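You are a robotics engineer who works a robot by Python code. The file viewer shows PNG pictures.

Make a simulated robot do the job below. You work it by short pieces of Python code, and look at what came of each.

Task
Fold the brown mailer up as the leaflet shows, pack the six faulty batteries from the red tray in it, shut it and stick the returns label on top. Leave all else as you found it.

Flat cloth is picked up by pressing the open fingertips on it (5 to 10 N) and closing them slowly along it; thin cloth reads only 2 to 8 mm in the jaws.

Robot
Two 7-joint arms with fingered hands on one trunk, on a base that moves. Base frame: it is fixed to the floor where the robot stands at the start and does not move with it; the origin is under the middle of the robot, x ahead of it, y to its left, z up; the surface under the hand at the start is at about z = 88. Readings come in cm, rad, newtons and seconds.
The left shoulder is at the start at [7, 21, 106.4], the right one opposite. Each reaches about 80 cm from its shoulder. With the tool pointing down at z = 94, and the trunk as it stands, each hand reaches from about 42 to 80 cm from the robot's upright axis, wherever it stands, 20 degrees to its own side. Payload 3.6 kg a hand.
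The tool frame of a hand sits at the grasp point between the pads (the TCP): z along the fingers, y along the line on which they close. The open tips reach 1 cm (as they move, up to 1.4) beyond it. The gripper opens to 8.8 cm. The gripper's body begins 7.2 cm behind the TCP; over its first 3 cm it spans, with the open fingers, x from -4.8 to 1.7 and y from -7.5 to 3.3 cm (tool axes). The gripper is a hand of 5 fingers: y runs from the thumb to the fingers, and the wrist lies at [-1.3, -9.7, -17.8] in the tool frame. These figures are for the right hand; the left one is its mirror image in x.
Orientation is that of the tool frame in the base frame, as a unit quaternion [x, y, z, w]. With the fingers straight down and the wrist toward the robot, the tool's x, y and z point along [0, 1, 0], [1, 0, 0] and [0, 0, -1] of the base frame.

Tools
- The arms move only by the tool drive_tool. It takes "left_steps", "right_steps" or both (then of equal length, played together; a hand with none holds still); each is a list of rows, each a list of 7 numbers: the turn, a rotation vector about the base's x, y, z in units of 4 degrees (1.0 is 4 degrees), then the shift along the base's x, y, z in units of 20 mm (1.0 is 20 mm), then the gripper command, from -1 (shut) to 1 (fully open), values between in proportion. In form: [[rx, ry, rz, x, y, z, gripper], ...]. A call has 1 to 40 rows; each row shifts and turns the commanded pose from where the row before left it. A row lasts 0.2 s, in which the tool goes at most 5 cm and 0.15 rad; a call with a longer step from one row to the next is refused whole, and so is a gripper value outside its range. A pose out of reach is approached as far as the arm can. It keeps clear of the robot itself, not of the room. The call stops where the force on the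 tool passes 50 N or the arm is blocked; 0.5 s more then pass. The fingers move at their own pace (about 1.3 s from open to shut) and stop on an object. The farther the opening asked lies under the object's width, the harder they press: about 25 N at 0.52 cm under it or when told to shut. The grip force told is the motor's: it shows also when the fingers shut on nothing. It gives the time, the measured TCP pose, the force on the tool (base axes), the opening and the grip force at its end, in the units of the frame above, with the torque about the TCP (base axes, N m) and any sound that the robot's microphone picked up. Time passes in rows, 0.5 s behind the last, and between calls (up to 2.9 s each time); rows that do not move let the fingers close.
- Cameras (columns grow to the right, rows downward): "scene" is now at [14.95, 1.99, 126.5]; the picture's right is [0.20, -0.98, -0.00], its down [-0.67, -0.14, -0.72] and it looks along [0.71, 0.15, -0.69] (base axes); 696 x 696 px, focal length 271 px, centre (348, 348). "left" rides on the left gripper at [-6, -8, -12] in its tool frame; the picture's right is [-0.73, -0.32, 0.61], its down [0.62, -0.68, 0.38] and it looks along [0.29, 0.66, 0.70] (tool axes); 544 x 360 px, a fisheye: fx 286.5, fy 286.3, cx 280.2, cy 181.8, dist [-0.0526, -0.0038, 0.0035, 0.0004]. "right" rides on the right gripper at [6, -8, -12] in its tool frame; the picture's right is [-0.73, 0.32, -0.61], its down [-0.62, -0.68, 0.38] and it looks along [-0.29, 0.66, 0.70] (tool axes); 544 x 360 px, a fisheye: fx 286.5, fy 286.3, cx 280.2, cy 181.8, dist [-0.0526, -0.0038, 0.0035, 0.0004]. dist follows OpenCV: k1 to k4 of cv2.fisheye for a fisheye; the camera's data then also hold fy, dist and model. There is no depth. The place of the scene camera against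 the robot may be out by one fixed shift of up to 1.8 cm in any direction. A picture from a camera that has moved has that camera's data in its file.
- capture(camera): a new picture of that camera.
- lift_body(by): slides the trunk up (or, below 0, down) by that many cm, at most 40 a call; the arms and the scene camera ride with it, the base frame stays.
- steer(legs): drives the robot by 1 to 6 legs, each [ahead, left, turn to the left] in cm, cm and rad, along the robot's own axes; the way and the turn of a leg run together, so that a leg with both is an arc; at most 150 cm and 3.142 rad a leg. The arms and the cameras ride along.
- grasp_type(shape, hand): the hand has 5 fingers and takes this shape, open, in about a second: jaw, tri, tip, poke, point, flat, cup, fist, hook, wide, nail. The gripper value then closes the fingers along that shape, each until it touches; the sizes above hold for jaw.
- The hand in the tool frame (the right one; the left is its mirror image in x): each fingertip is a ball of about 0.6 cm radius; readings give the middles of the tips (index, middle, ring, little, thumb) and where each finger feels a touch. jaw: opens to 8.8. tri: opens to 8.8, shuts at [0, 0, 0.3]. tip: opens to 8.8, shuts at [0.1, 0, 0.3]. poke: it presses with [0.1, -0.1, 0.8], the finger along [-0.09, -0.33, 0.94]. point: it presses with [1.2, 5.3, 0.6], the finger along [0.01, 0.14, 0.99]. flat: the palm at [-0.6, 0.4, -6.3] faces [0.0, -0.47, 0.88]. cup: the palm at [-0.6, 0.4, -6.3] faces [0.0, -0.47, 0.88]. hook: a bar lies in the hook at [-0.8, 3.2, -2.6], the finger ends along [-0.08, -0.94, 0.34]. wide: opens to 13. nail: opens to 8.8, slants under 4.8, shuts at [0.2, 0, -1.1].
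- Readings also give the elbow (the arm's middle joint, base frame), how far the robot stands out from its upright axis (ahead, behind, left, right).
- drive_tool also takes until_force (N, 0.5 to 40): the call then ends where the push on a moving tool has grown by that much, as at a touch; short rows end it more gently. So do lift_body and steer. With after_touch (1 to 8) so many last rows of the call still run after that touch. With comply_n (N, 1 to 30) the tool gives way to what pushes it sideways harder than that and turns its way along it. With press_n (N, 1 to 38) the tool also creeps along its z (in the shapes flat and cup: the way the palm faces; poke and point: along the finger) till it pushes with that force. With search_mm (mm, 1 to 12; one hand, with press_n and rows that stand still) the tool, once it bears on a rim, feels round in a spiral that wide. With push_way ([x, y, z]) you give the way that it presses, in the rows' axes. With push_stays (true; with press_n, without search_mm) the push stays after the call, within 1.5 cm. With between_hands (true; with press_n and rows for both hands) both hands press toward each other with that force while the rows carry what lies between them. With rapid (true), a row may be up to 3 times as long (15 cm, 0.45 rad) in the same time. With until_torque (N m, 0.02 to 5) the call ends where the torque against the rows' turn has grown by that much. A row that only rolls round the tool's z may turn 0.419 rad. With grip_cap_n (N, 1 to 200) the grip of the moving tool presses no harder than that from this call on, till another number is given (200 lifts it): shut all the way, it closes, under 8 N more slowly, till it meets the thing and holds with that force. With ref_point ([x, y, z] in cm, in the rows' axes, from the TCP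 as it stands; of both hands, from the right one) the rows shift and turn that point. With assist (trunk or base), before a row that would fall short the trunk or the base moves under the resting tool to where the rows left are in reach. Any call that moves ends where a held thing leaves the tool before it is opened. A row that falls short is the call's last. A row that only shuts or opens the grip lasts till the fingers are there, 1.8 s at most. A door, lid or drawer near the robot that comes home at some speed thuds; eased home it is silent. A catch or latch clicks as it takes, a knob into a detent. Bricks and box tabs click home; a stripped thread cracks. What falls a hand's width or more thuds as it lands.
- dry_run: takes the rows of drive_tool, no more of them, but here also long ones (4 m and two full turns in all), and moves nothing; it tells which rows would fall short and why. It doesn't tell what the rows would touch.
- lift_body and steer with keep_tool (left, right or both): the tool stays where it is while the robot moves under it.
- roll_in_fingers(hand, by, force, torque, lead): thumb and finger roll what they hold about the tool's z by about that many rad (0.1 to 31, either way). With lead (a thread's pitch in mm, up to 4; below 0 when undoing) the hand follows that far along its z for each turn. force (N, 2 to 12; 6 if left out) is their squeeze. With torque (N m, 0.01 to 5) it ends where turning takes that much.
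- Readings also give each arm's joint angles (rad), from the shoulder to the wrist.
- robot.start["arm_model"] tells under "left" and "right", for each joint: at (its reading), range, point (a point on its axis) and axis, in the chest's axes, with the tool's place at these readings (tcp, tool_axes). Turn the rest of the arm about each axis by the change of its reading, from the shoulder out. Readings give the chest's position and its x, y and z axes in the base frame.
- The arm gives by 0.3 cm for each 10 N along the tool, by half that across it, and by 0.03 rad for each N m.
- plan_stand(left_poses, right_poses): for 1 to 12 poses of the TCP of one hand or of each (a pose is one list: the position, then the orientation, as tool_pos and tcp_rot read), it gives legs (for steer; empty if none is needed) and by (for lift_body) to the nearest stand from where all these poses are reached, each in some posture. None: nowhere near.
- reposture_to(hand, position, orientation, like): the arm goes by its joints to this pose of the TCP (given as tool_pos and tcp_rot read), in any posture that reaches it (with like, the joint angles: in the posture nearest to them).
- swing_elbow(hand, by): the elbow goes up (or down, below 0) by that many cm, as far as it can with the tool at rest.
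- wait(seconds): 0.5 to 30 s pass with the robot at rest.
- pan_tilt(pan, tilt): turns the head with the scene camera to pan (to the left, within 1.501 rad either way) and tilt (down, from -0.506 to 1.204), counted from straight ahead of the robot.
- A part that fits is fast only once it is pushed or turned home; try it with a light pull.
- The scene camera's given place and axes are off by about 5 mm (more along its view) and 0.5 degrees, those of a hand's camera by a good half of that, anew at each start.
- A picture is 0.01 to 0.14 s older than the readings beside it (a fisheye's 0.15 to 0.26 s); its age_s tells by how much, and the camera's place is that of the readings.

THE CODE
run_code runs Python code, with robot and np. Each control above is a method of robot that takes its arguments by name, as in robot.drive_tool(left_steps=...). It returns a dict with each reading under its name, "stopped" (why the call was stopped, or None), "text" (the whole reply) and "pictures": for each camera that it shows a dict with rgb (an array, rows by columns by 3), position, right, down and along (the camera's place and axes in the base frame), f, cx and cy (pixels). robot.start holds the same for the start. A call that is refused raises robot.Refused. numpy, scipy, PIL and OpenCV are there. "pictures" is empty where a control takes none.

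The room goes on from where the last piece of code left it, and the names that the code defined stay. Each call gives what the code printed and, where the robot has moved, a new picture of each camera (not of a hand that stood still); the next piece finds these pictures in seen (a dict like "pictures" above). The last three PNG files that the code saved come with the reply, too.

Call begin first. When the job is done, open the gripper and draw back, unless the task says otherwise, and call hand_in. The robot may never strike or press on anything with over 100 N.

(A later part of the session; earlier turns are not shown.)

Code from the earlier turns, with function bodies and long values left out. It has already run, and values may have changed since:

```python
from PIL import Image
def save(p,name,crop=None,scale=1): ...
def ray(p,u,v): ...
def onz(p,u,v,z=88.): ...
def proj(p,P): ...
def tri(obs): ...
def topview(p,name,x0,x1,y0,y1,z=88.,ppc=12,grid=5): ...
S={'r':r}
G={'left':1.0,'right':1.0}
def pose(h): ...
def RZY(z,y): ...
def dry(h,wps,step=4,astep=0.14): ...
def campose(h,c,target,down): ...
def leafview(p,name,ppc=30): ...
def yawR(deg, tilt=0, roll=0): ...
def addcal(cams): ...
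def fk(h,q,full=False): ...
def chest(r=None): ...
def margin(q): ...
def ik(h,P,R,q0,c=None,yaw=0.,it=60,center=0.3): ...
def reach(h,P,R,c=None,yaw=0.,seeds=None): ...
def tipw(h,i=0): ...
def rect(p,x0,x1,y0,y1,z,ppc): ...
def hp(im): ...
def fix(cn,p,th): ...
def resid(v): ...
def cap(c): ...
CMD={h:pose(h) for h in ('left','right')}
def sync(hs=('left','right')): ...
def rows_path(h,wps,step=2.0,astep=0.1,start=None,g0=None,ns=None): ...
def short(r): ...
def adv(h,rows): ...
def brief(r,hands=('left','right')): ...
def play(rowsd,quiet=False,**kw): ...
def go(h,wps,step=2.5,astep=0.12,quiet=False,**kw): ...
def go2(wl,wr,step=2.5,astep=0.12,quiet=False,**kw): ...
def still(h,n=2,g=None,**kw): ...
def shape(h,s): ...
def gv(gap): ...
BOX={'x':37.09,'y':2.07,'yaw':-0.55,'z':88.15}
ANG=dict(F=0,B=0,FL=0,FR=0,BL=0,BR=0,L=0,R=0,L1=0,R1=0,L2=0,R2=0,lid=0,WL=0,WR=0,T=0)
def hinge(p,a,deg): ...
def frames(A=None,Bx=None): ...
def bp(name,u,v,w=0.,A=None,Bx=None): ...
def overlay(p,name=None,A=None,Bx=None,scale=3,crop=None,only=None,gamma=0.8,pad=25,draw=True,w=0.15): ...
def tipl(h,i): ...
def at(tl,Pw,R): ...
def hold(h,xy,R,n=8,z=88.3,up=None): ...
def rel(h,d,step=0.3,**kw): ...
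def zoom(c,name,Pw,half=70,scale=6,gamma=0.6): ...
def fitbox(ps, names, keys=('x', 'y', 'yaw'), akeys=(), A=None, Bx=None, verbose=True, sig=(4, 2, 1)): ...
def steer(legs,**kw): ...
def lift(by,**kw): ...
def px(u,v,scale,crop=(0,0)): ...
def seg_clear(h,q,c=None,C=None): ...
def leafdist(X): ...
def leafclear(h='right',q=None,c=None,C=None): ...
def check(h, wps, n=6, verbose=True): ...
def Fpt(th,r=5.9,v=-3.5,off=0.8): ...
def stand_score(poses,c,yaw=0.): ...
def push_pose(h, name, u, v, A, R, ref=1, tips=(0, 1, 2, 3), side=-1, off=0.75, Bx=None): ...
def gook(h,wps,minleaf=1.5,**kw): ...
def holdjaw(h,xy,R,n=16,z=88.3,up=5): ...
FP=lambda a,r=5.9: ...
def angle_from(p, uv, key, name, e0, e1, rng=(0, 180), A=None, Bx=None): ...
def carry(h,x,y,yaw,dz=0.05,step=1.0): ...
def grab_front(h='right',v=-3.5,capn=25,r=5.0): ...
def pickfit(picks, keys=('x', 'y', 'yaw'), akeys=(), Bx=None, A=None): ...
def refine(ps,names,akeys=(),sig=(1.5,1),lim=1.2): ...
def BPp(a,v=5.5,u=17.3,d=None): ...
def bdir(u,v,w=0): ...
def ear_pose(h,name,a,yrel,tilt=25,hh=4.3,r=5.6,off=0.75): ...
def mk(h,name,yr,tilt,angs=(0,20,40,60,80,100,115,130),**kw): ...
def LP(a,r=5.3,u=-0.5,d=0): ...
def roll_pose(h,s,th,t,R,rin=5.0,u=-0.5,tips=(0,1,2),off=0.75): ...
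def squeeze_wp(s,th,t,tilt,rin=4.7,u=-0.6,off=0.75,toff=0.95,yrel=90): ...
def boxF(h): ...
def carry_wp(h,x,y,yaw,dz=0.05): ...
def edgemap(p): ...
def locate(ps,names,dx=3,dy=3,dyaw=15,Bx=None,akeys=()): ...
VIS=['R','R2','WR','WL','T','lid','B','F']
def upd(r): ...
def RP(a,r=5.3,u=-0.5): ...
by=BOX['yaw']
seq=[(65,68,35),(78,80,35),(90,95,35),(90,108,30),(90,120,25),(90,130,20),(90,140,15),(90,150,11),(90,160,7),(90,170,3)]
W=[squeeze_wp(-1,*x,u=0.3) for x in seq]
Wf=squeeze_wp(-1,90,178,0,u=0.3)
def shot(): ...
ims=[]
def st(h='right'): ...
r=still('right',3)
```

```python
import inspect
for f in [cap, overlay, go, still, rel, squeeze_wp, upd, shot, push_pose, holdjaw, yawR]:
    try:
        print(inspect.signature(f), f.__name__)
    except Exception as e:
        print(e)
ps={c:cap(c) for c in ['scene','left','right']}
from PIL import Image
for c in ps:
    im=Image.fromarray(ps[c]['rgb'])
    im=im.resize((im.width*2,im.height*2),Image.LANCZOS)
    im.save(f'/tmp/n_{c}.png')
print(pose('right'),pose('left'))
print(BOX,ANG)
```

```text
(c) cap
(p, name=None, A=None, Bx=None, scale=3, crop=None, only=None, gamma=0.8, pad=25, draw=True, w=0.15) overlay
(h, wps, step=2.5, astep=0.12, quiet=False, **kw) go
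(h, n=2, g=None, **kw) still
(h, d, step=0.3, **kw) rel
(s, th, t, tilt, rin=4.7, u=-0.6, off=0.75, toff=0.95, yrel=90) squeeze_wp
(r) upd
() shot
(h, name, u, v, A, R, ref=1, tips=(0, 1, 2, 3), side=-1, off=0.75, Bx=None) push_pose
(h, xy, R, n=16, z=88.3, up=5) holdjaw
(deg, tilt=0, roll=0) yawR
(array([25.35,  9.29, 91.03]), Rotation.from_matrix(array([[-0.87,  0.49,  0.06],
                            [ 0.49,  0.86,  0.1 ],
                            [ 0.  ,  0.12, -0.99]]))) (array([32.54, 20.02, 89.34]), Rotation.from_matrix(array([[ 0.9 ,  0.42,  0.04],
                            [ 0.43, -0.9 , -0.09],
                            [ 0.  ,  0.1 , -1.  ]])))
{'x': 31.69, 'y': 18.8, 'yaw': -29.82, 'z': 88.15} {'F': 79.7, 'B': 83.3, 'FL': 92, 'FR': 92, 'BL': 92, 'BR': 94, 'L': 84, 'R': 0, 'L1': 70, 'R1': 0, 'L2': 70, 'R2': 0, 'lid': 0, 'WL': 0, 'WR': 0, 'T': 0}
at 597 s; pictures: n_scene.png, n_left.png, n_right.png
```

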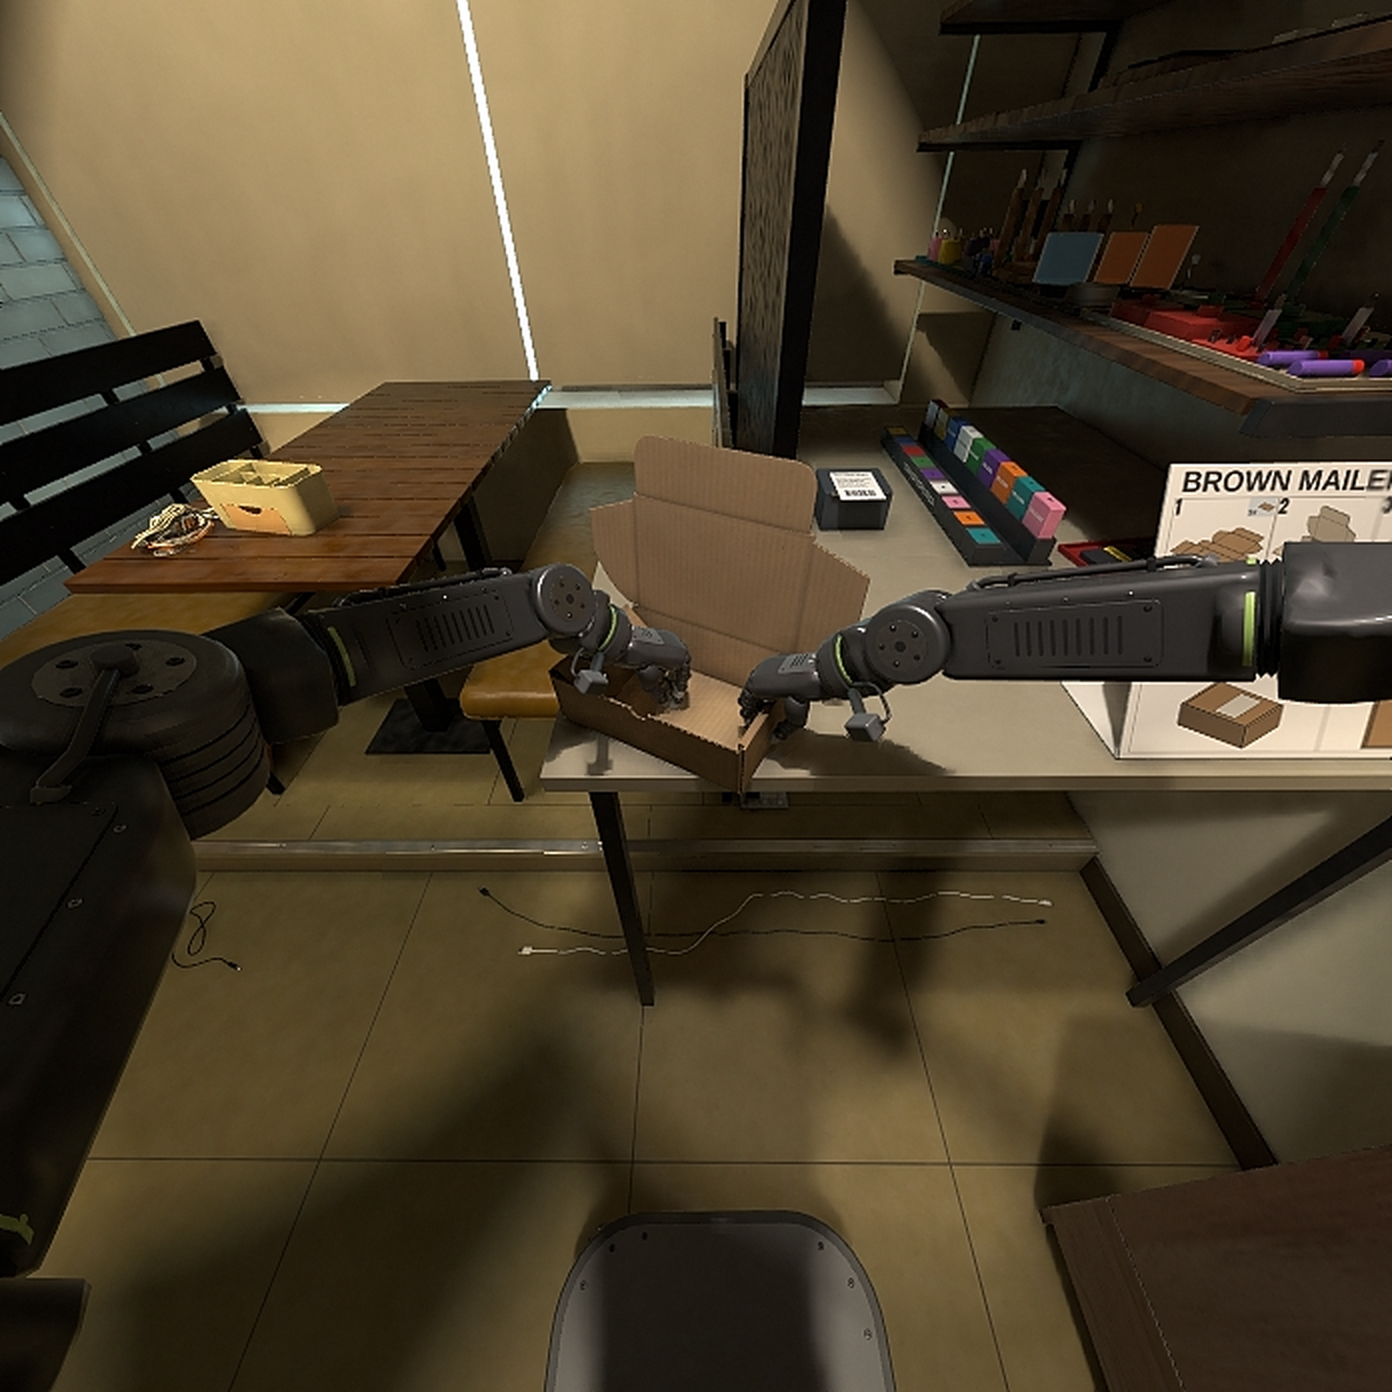

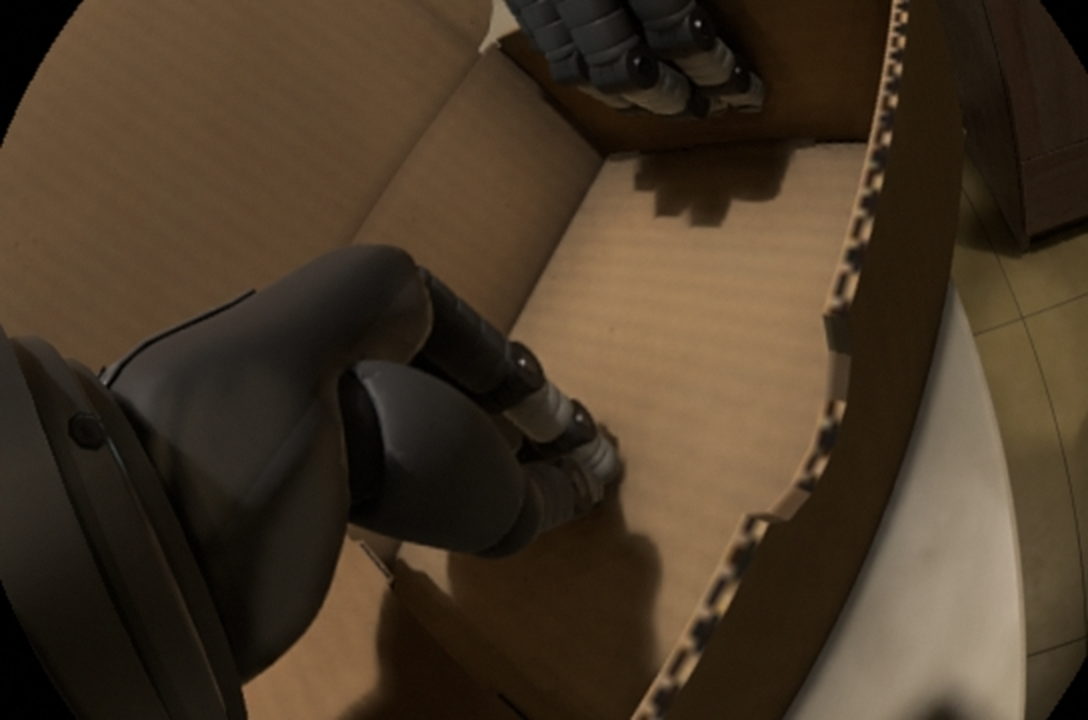

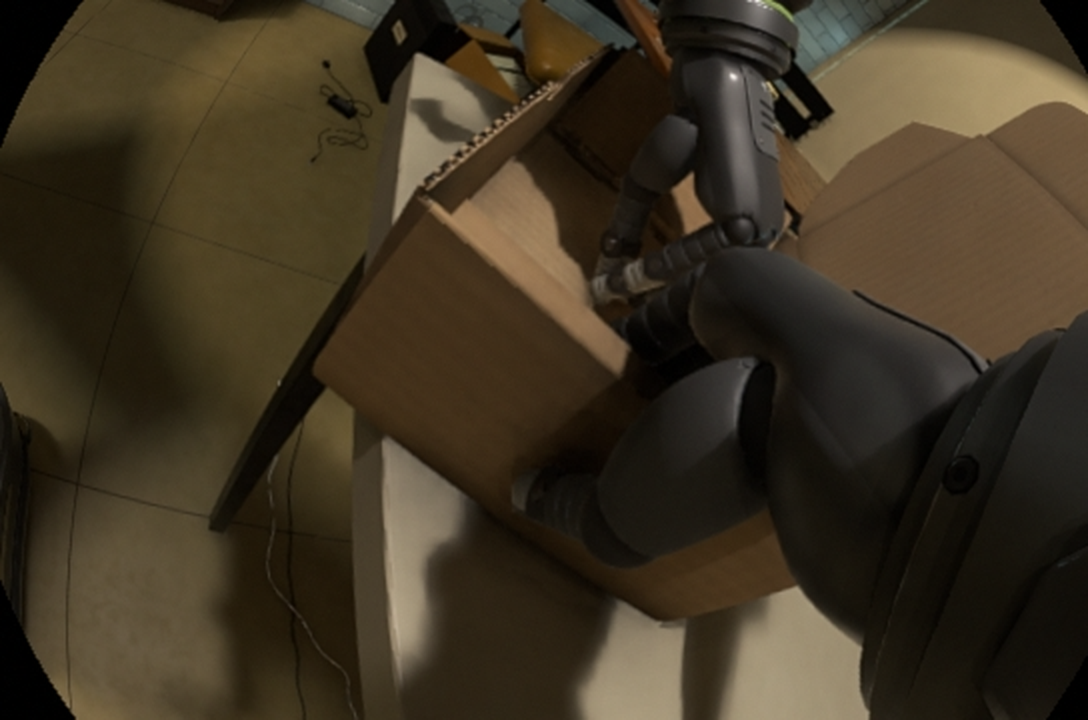

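```python
p=ps['left']
im=Image.fromarray(p['rgb']).crop((280,30,450,110)).resize((170*8,80*8),Image.LANCZOS)
a=np.asarray(im).astype(float)/255
Image.fromarray((a**0.6*255).astype(np.uint8)).save('/tmp/z1.png')
print(S['r']['text'])
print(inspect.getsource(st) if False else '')
st('right')
```

```text
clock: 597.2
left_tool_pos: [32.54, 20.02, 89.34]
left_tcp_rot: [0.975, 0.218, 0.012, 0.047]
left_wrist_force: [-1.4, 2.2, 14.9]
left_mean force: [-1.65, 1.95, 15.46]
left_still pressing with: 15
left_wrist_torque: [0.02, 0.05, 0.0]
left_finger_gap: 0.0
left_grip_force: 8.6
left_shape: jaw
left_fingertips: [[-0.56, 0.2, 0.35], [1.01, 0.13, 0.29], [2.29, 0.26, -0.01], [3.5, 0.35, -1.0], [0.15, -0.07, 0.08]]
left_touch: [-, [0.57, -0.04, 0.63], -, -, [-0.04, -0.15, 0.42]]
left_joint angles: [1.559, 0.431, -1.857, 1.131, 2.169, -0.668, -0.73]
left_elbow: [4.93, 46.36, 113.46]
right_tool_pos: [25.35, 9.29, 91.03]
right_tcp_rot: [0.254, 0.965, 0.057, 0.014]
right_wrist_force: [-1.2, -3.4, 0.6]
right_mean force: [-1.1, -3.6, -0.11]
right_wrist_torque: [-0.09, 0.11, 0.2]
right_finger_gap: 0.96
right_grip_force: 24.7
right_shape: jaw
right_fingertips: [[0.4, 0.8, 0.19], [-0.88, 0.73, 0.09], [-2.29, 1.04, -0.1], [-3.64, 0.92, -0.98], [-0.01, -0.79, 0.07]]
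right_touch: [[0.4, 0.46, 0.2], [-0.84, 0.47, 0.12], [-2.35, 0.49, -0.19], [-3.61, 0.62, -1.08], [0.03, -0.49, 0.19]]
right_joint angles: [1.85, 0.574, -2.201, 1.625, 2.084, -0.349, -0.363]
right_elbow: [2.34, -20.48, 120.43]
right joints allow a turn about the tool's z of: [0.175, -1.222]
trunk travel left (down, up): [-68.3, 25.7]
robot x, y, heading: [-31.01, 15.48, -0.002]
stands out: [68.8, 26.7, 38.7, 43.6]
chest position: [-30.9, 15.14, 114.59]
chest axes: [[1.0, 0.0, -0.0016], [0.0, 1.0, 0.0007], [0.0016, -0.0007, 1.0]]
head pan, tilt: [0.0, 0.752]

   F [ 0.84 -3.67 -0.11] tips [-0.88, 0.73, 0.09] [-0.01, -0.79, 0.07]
at 597 s; pictures: z1.png
```

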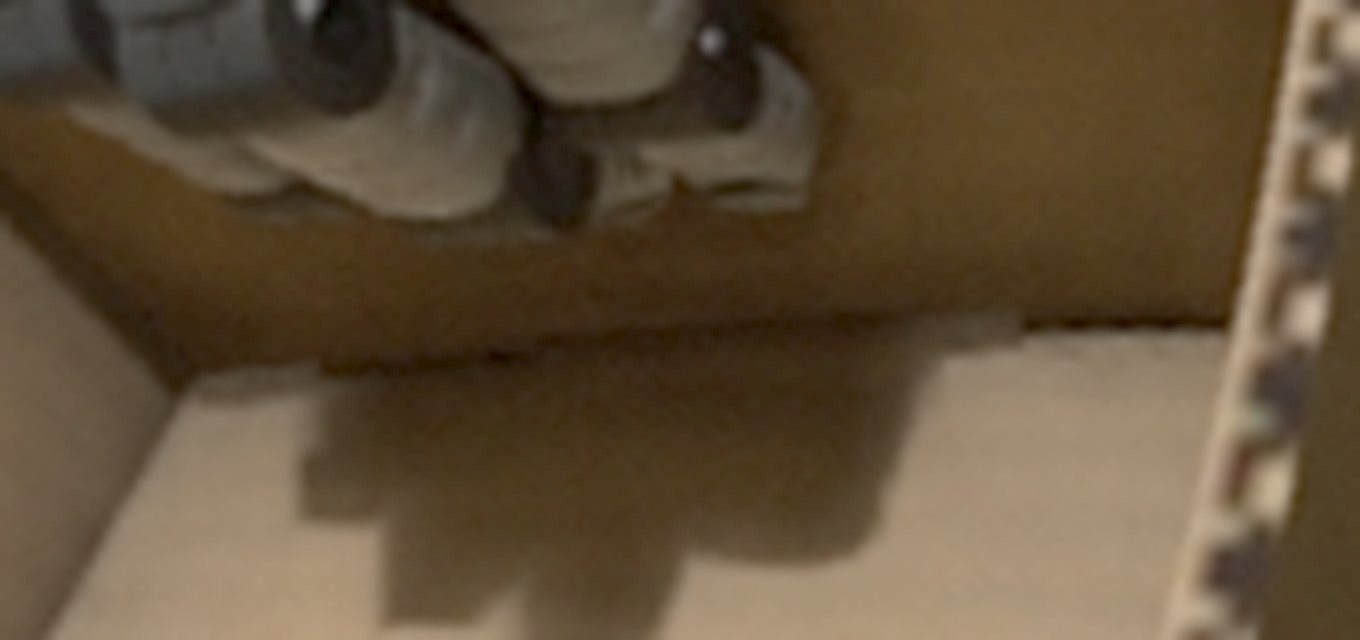

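```python
ANG.update(R=90,R1=90,R2=90)
from PIL import ImageDraw
def crop_draw(p,box,sc,pts,name,gamma=0.6):
    im=Image.fromarray(p['rgb']).crop(box).resize(((box[2]-box[0])*sc,(box[3]-box[1])*sc),Image.LANCZOS)
    a=np.asarray(im).astype(float)/255
    im=Image.fromarray((a**gamma*255).astype(np.uint8)); d=ImageDraw.Draw(im)
    for P,c in pts:
        uv=np.ravel(proj(p,np.array(P)))
        x,y=(uv[0]+.5-box[0])*sc,(uv[1]+.5-box[1])*sc
        d.ellipse([x-2,y-2,x+2,y+2],fill=c)
    im.save(name)
pts=[]
for u in np.arange(-7,7.1,1):
    pts.append((bp('base',u,-11.0,0.15),'red'))
    pts.append((bp('base',u,-10.0,0.15),'blue'))
for u in (-3.87,3.87): pts.append((bp('base',u,-11.2,0.15),'lime'))
crop_draw(p,(280,30,450,110),8,pts,'/tmp/z1.png')
import os
print(os.listdir('/tmp'))
```

```text
['n_scene.png', 'z1.png', 'n_left.png', 'n_right.png']
at 597 s; pictures: z1.png
```

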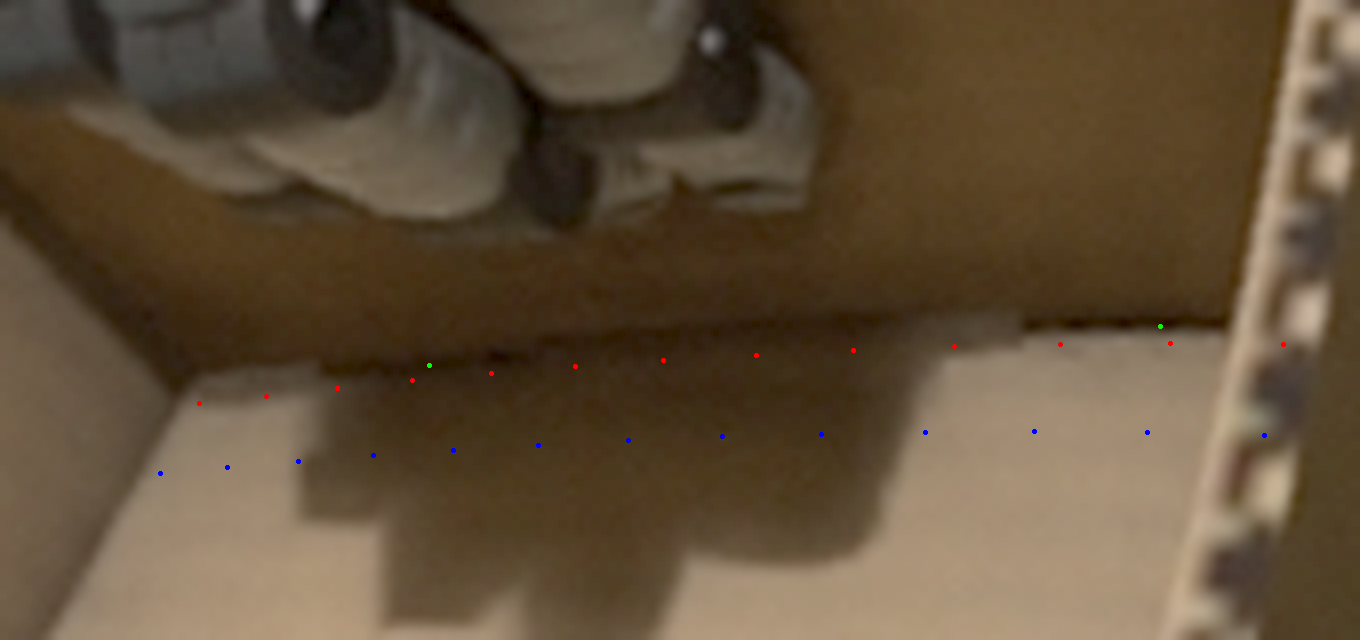

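```python
ims=[]
def shot2():
    p=cap('left')
    im=Image.fromarray(p['rgb']).crop((285,55,445,95)).resize((160*8,40*8),Image.LANCZOS)
    a=np.asarray(im).astype(float)/255
    ims.append((a**0.6*255).astype(np.uint8))
P0=CMD['right'][0].copy() if isinstance(CMD['right'],(tuple,list)) else None
print(CMD['right'],G)
for t in (3,0,-3,-6):
    go('right',[(P0,yawR(BOX['yaw']+90,t),-1)],step=0.3,astep=0.03,quiet=True)
    st('right'); print(t,S['r']['right_finger_gap'],S['r']['right_tool_pos'])
    shot2()
Image.fromarray(np.vstack(ims)).save('/tmp/z1.png')
```

```text
(array([25.4 ,  8.93, 91.29]), Rotation.from_matrix(array([[-0.87,  0.49,  0.06],
                            [ 0.5 ,  0.86,  0.11],
                            [-0.  ,  0.12, -0.99]]))) {'left': -1.0, 'right': -1.0}
   F [ 0.67 -1.57 -0.1 ] tips [-0.88, 0.73, 0.09] [-0.01, -0.79, 0.07]
3 0.96 [25.37, 9.28, 91.04]
   F [ 1.5  0.4 -0.6] tips [-1.0, 0.88, 0.18] [0.01, -0.93, 0.22]
0 0.53 [25.44, 9.24, 91.19]
   F [-0.82  0.22 -0.6 ] tips [-1.0, 0.88, 0.18] [-0.04, -0.78, 0.21]
-3 0.54 [25.45, 9.22, 91.21]
   F [-0.87  0.31 -0.4 ] tips [-1.0, 0.88, 0.18] [0.05, -0.82, 0.16]
-6 0.54 [25.48, 9.23, 91.22]
at 602 s; pictures: scene, right, z1.png
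```

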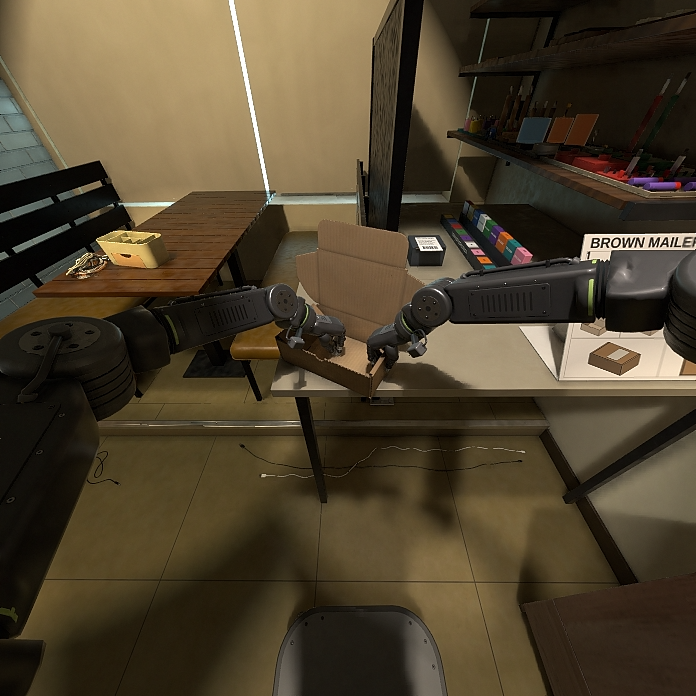

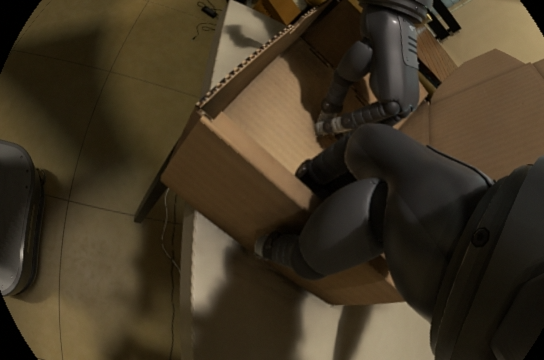

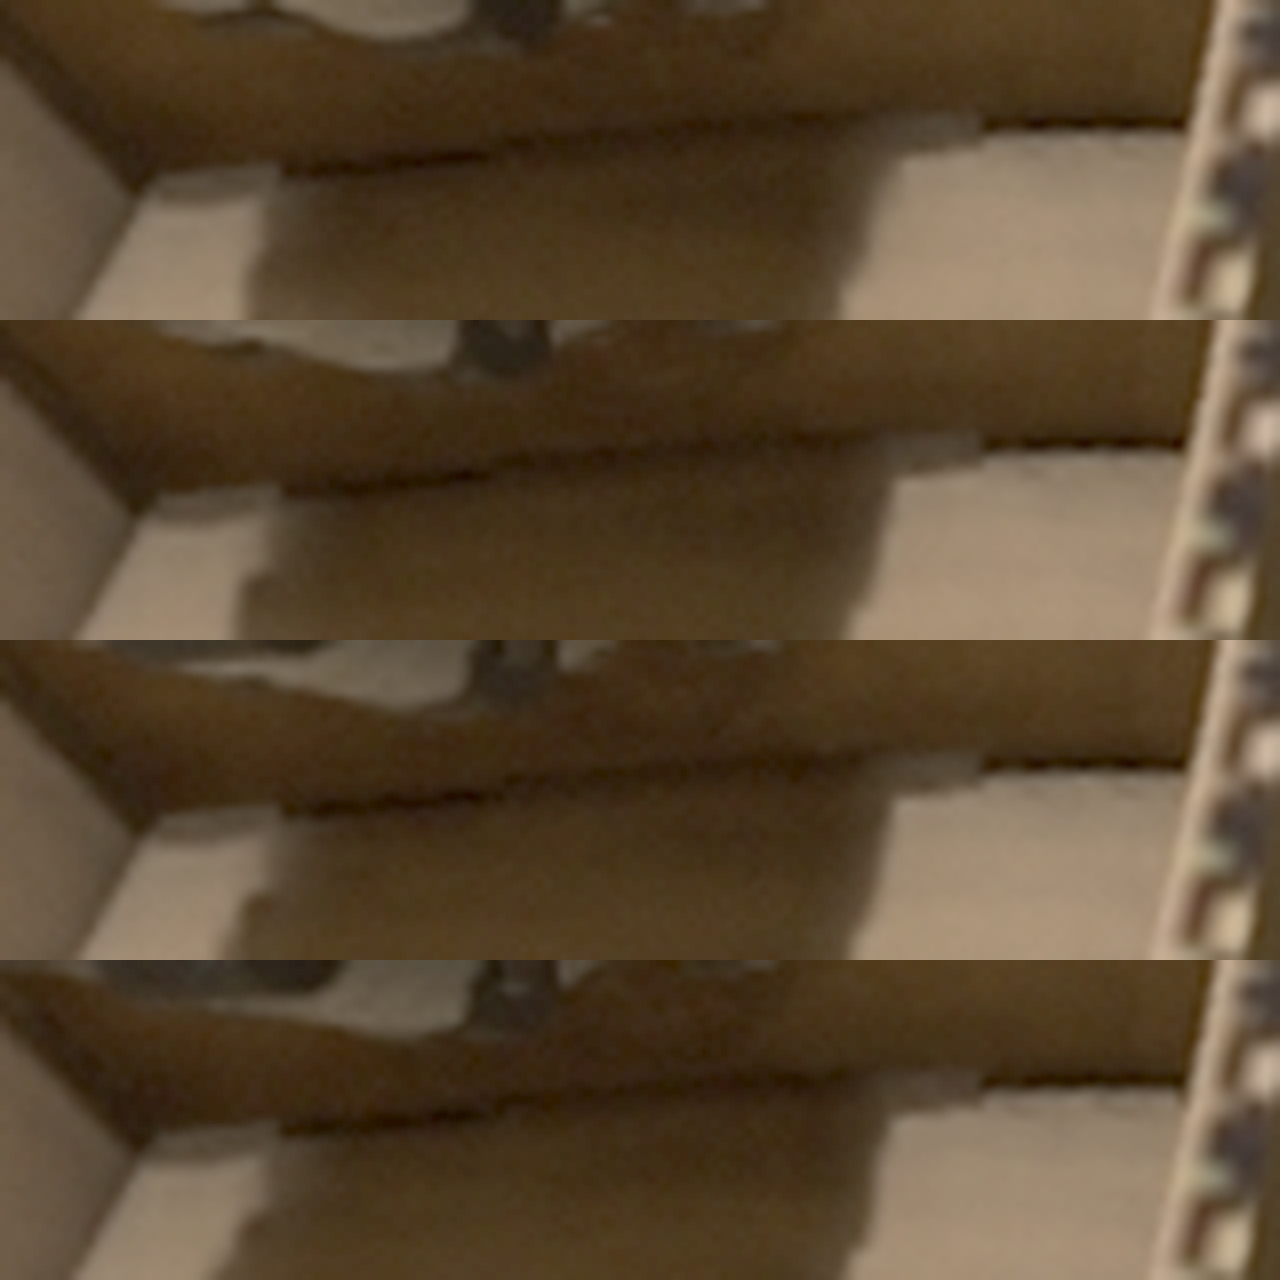

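```python
print(S['r']['text'])
p=cap('right')
im=Image.fromarray(p['rgb']).crop((150,70,400,320)).resize((250*5,250*5),Image.LANCZOS)
a=np.asarray(im).astype(float)/255
Image.fromarray((a**0.7*255).astype(np.uint8)).save('/tmp/z1.png')
p=cap('left')
im=Image.fromarray(p['rgb']).crop((230,0,480,130)).resize((250*5,130*5),Image.LANCZOS)
a=np.asarray(im).astype(float)/255
Image.fromarray((a**0.6*255).astype(np.uint8)).save('/tmp/z2.png')
```

```text
clock: 602.3
left_tool_pos: [32.58, 20.05, 89.29]
left_tcp_rot: [0.975, 0.218, 0.011, 0.047]
left_wrist_force: [-0.9, 0.9, 15.9]
left_still pressing with: 15
left_wrist_torque: [0.0, 0.05, -0.02]
left_finger_gap: 0.0
left_grip_force: 8.1
left_shape: jaw
left_fingertips: [[-0.56, 0.2, 0.35], [1.01, 0.13, 0.29], [2.29, 0.26, -0.01], [3.5, 0.35, -1.0], [0.15, -0.07, 0.08]]
left_touch: [-, [0.66, 0.0, 0.54], -, -, [0.01, -0.1, 0.54]]
left_joint angles: [1.552, 0.429, -1.857, 1.129, 2.169, -0.663, -0.733]
left_elbow: [4.97, 46.5, 113.8]
right_tool_pos: [25.48, 9.23, 91.22]
right_tcp_rot: [0.255, 0.966, -0.051, -0.013]
right_wrist_force: [-0.6, 0.7, -0.4]
right_wrist_torque: [0.03, 0.04, 0.19]
right_finger_gap: 0.54
right_grip_force: 24.4
right_shape: jaw
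right_fingertips: [[0.56, 0.83, 0.26], [-1.0, 0.88, 0.18], [-2.25, 0.91, -0.13], [-3.59, 0.67, -1.08], [0.05, -0.82, 0.16]]
right_touch: [[0.54, 0.48, 0.25], [-0.95, 0.39, 0.2], [-2.35, 0.4, -0.03], [-3.55, 0.26, -0.96], [-0.01, -0.45, 0.27]]
right_joint angles: [1.878, 0.45, -2.203, 1.515, 2.058, -0.581, -0.264]
right_elbow: [3.81, -16.83, 122.1]
right joints allow a turn about the tool's z of: [0.349, -1.047]
trunk travel left (down, up): [-68.3, 25.7]
robot x, y, heading: [-31.01, 15.48, -0.002]
stands out: [68.9, 26.7, 38.7, 40.1]
chest position: [-30.86, 15.16, 115.08]
chest axes: [[1.0, 0.0, -0.0021], [0.0, 1.0, 0.0001], [0.0021, -0.0001, 1.0]]
head pan, tilt: [0.0, 0.752]
at 602 s; pictures: z1.png, z2.png
```

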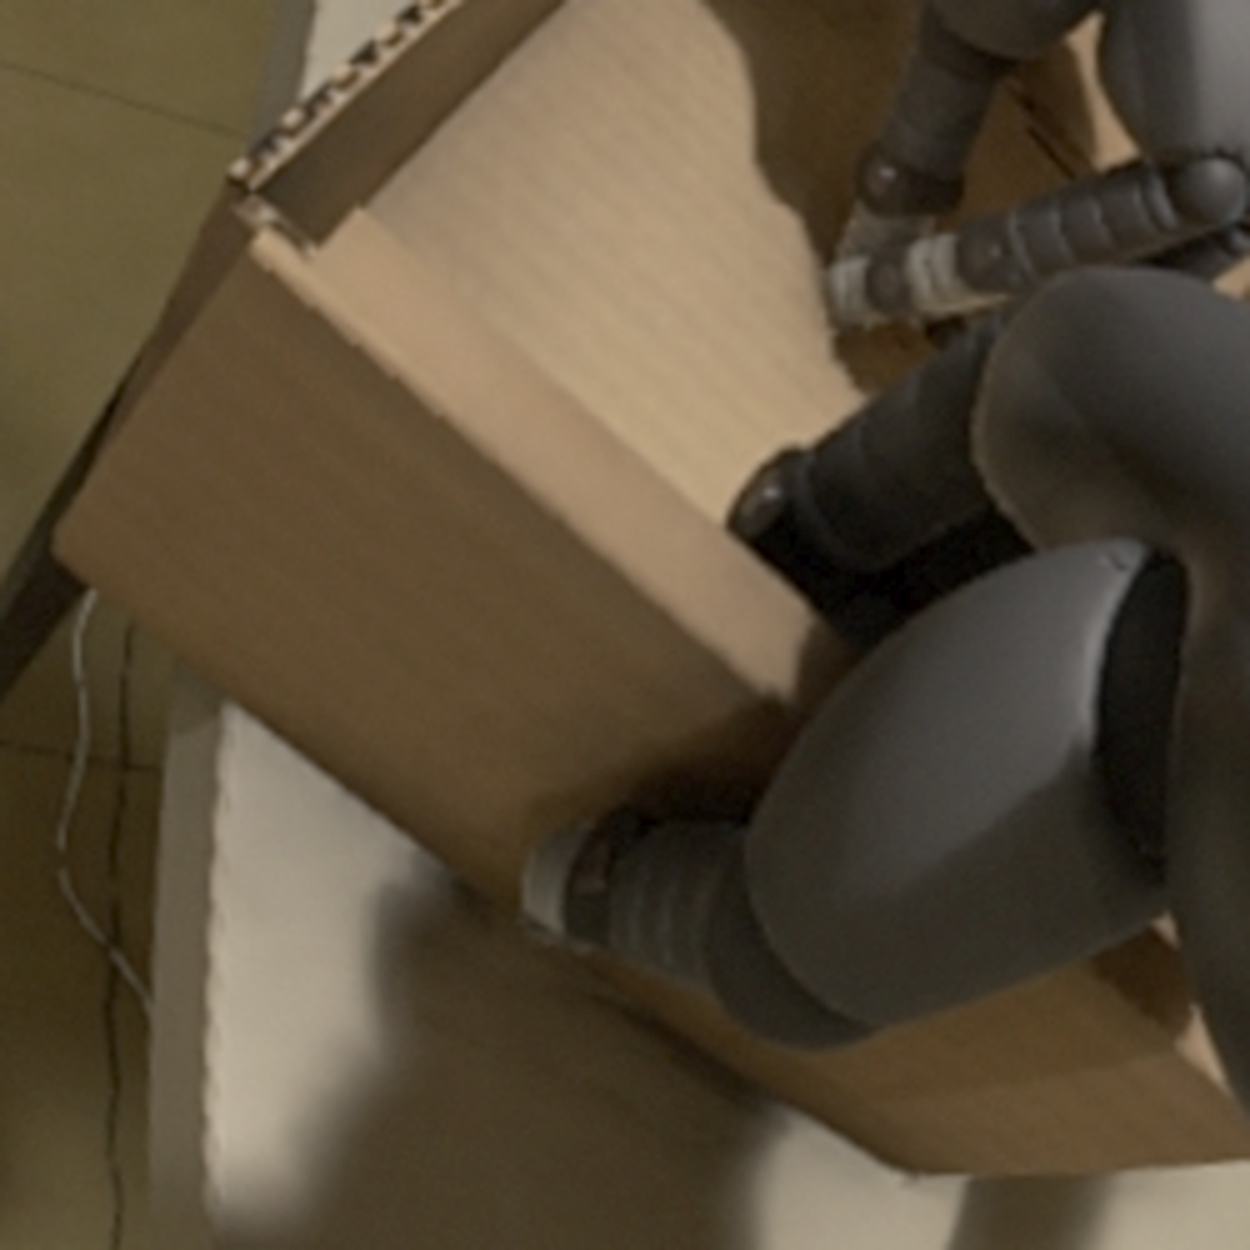

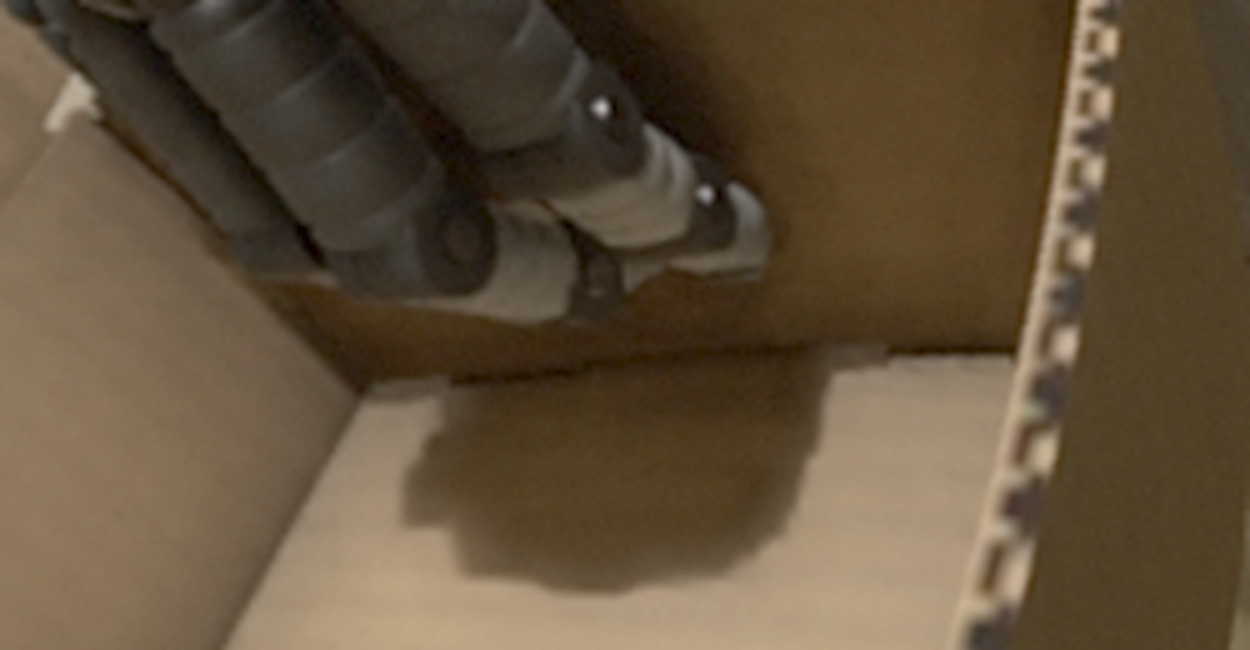

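```python
ims=[]
go('right',[(P0,yawR(BOX['yaw']+90,0),-1)],step=0.3,astep=0.03,quiet=True)
shot2()
for gap in (1.4,2.2,3.5):
    still('right',3,gv(gap),quiet=True) if False else still('right',3,gv(gap))
    st('right'); print(S['r']['right_finger_gap'],S['r']['right_touch'])
    shot2()
Image.fromarray(np.vstack(ims)).save('/tmp/z1.png')
```

```text
R [25.47  9.2  91.24] err [ 0.07  0.27 -0.05] 0.00 F [-0.3, 0.6, 0.0] gap 1.43 gf 0.0 mg 0.38 
   F [ 0.18  0.19 -1.7 ] tips [-0.93, 1.37, 0.34] [-0.01, -1.33, 0.22]
Traceback (most recent call last):
  File "code87", line 7, in <module>
    st('right'); print(S['r']['right_finger_gap'],S['r']['right_touch'])
                                                  ~~~~~~^^^^^^^^^^^^^^^
KeyError: 'right_touch'
at 606 s; pictures: scene, right
```

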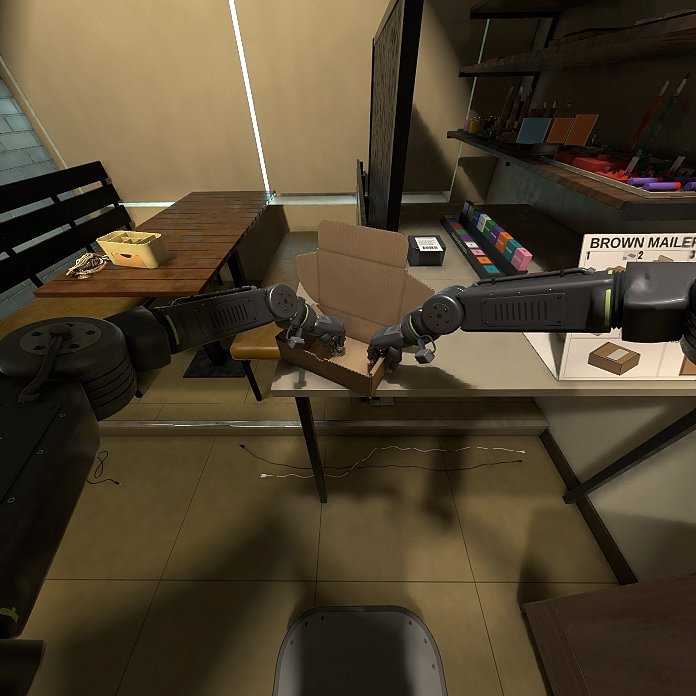

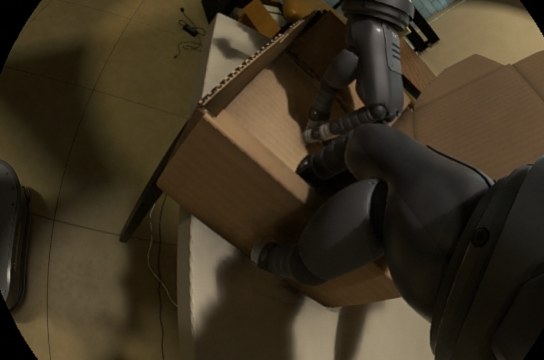

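```python
def tline(k):
    for l in S['r']['text'].split('\n'):
        if l.startswith(k): return l
print(tline('right_touch')); shot2()
for gap in (2.2,3.5):
    still('right',3,gv(gap))
    st('right'); print(tline('right_touch'))
    shot2()
Image.fromarray(np.vstack(ims)).save('/tmp/z1.png')
```

```text
None
  R [25.48  9.2  91.24] err [ 0.08  0.27 -0.05] 0.00 F [0.2, 0.2, 0.4] gap 2.21 gf 0.2 mg 0.38 
   F [ 0.27  0.31 -0.05] tips [-0.91, 1.68, 0.38] [0.02, -1.73, 0.2]
None
  R [25.48  9.2  91.24] err [ 0.08  0.27 -0.05] 0.00 F [0.0, 0.7, -0.5] gap 3.47 gf 0.0 mg 0.38 
   F [ 0.02 -0.09  0.05] tips [-0.94, 2.32, 0.32] [0.0, -2.38, 0.13]
None
at 608 s; pictures: scene, right, z1.png
```

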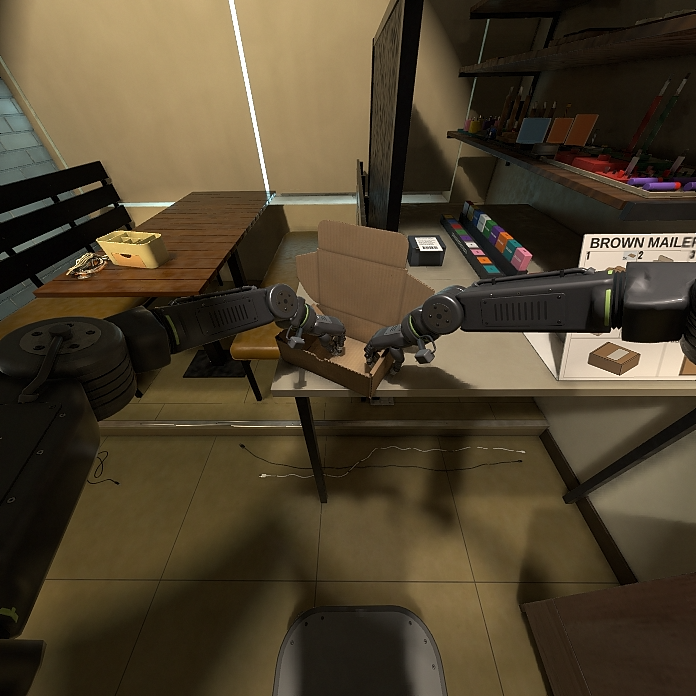

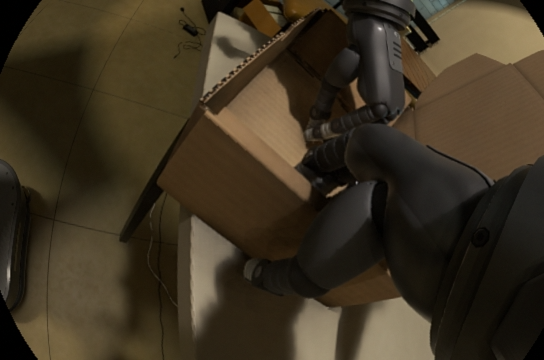

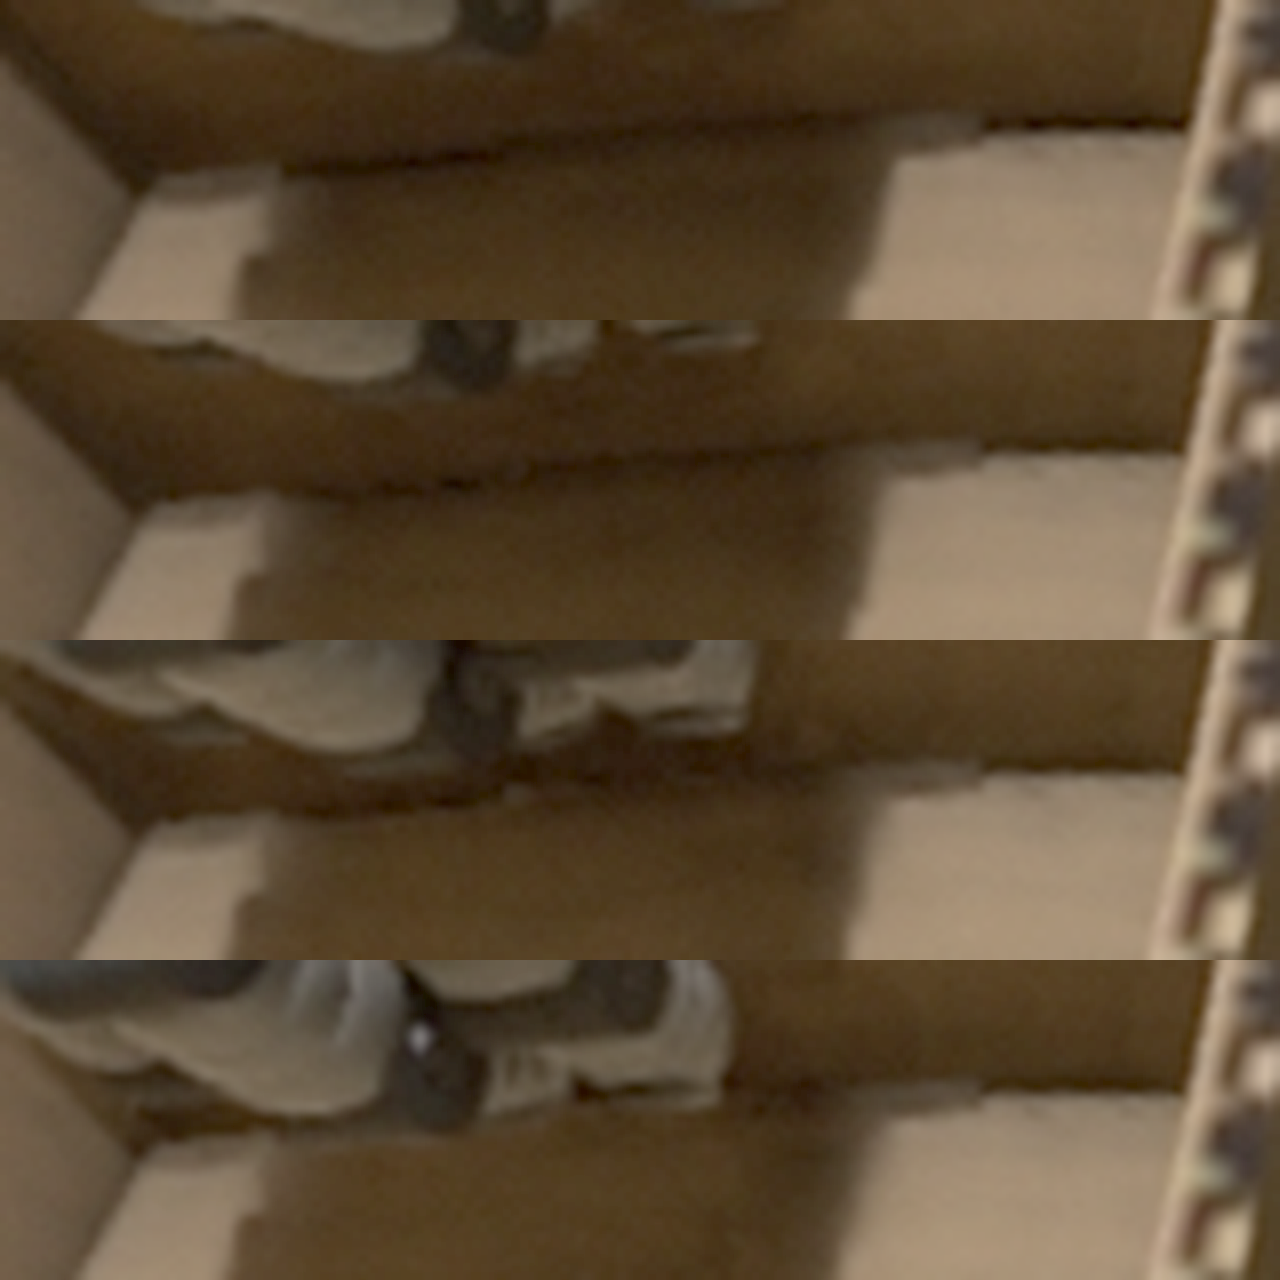

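```python
print([k for k in S['r'].keys()])
rel('right',[0,0,11],step=1.5)
rel('left',[0,0,2],step=0.5); sync(['left'])
rel('left',[0,0,11],step=2)
print(pose('left')[0],pose('right')[0])
```

```text
['stopped', 'text', 'clock', 'left_tool_pos', 'left_tcp_rot', 'left_wrist_force', 'left_mean force', 'left_still pressing with', 'left_wrist_torque', 'left_finger_gap', 'left_grip_force', 'left_shape', 'left_fingertips', 'left_touch', 'left_joint angles', 'left_elbow', 'right_tool_pos', 'right_tcp_rot', 'right_wrist_force', 'right_mean force', 'right_wrist_torque', 'right_finger_gap', 'right_grip_force', 'right_shape', 'right_fingertips', 'right_joint angles', 'right_elbow', "right joints allow a turn about the tool's z of", 'trunk travel left (down, up)', 'robot x, y, heading', 'stands out', 'chest position', 'chest axes', 'head pan, tilt', 'pictures']
  R [ 25.4    9.31 102.39] err [0.   0.38 0.1 ] 0.00 F [0.2, -0.5, -0.4] gap 3.47 gf 0.0 mg 0.49 
  L [32.42 20.11 90.43] err [-0.07  0.11 -0.92] 0.01 F [-1.1, 0.0, -0.1] gap 0.0 gf 8.0 mg 0.71 
  L [ 32.34  20.09 101.36] err [-0.08 -0.02 -0.07] 0.00 F [-0.5, 0.0, 0.1] gap 0.0 gf 7.9 mg 0.58 
[ 32.34  20.09 101.36] [ 25.52   9.27 102.29]
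at 613 s; pictures: scene, right, left
```

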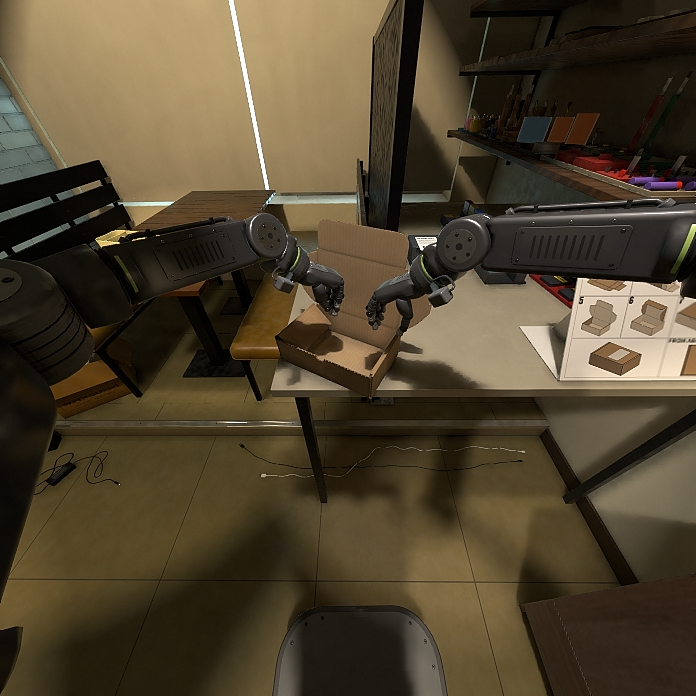

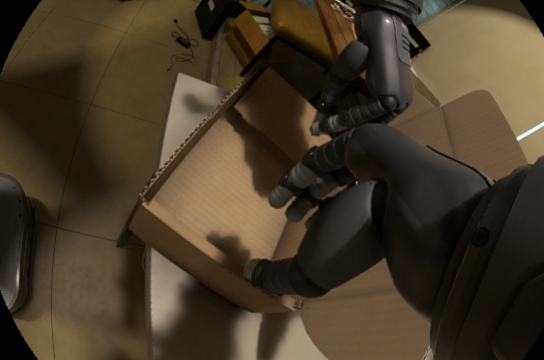

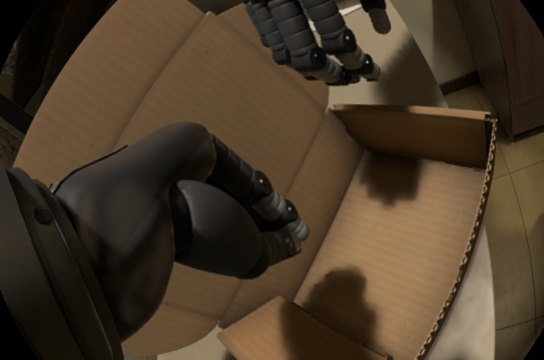

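```python
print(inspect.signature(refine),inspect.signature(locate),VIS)
ps={c:cap(c) for c in ['scene','left','right']}
overlay(ps['left'],'/tmp/z1.png',scale=3)
overlay(ps['right'],'/tmp/z2.png',scale=3)
overlay(ps['scene'],'/tmp/z3.png',scale=5)
```

```text
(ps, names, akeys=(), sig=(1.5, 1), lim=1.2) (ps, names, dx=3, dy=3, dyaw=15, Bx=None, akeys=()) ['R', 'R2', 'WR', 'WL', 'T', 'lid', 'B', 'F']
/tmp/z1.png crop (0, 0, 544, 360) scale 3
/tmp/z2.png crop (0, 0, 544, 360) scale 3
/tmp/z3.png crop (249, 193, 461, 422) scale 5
at 613 s; pictures: z1.png, z2.png, z3.png
```

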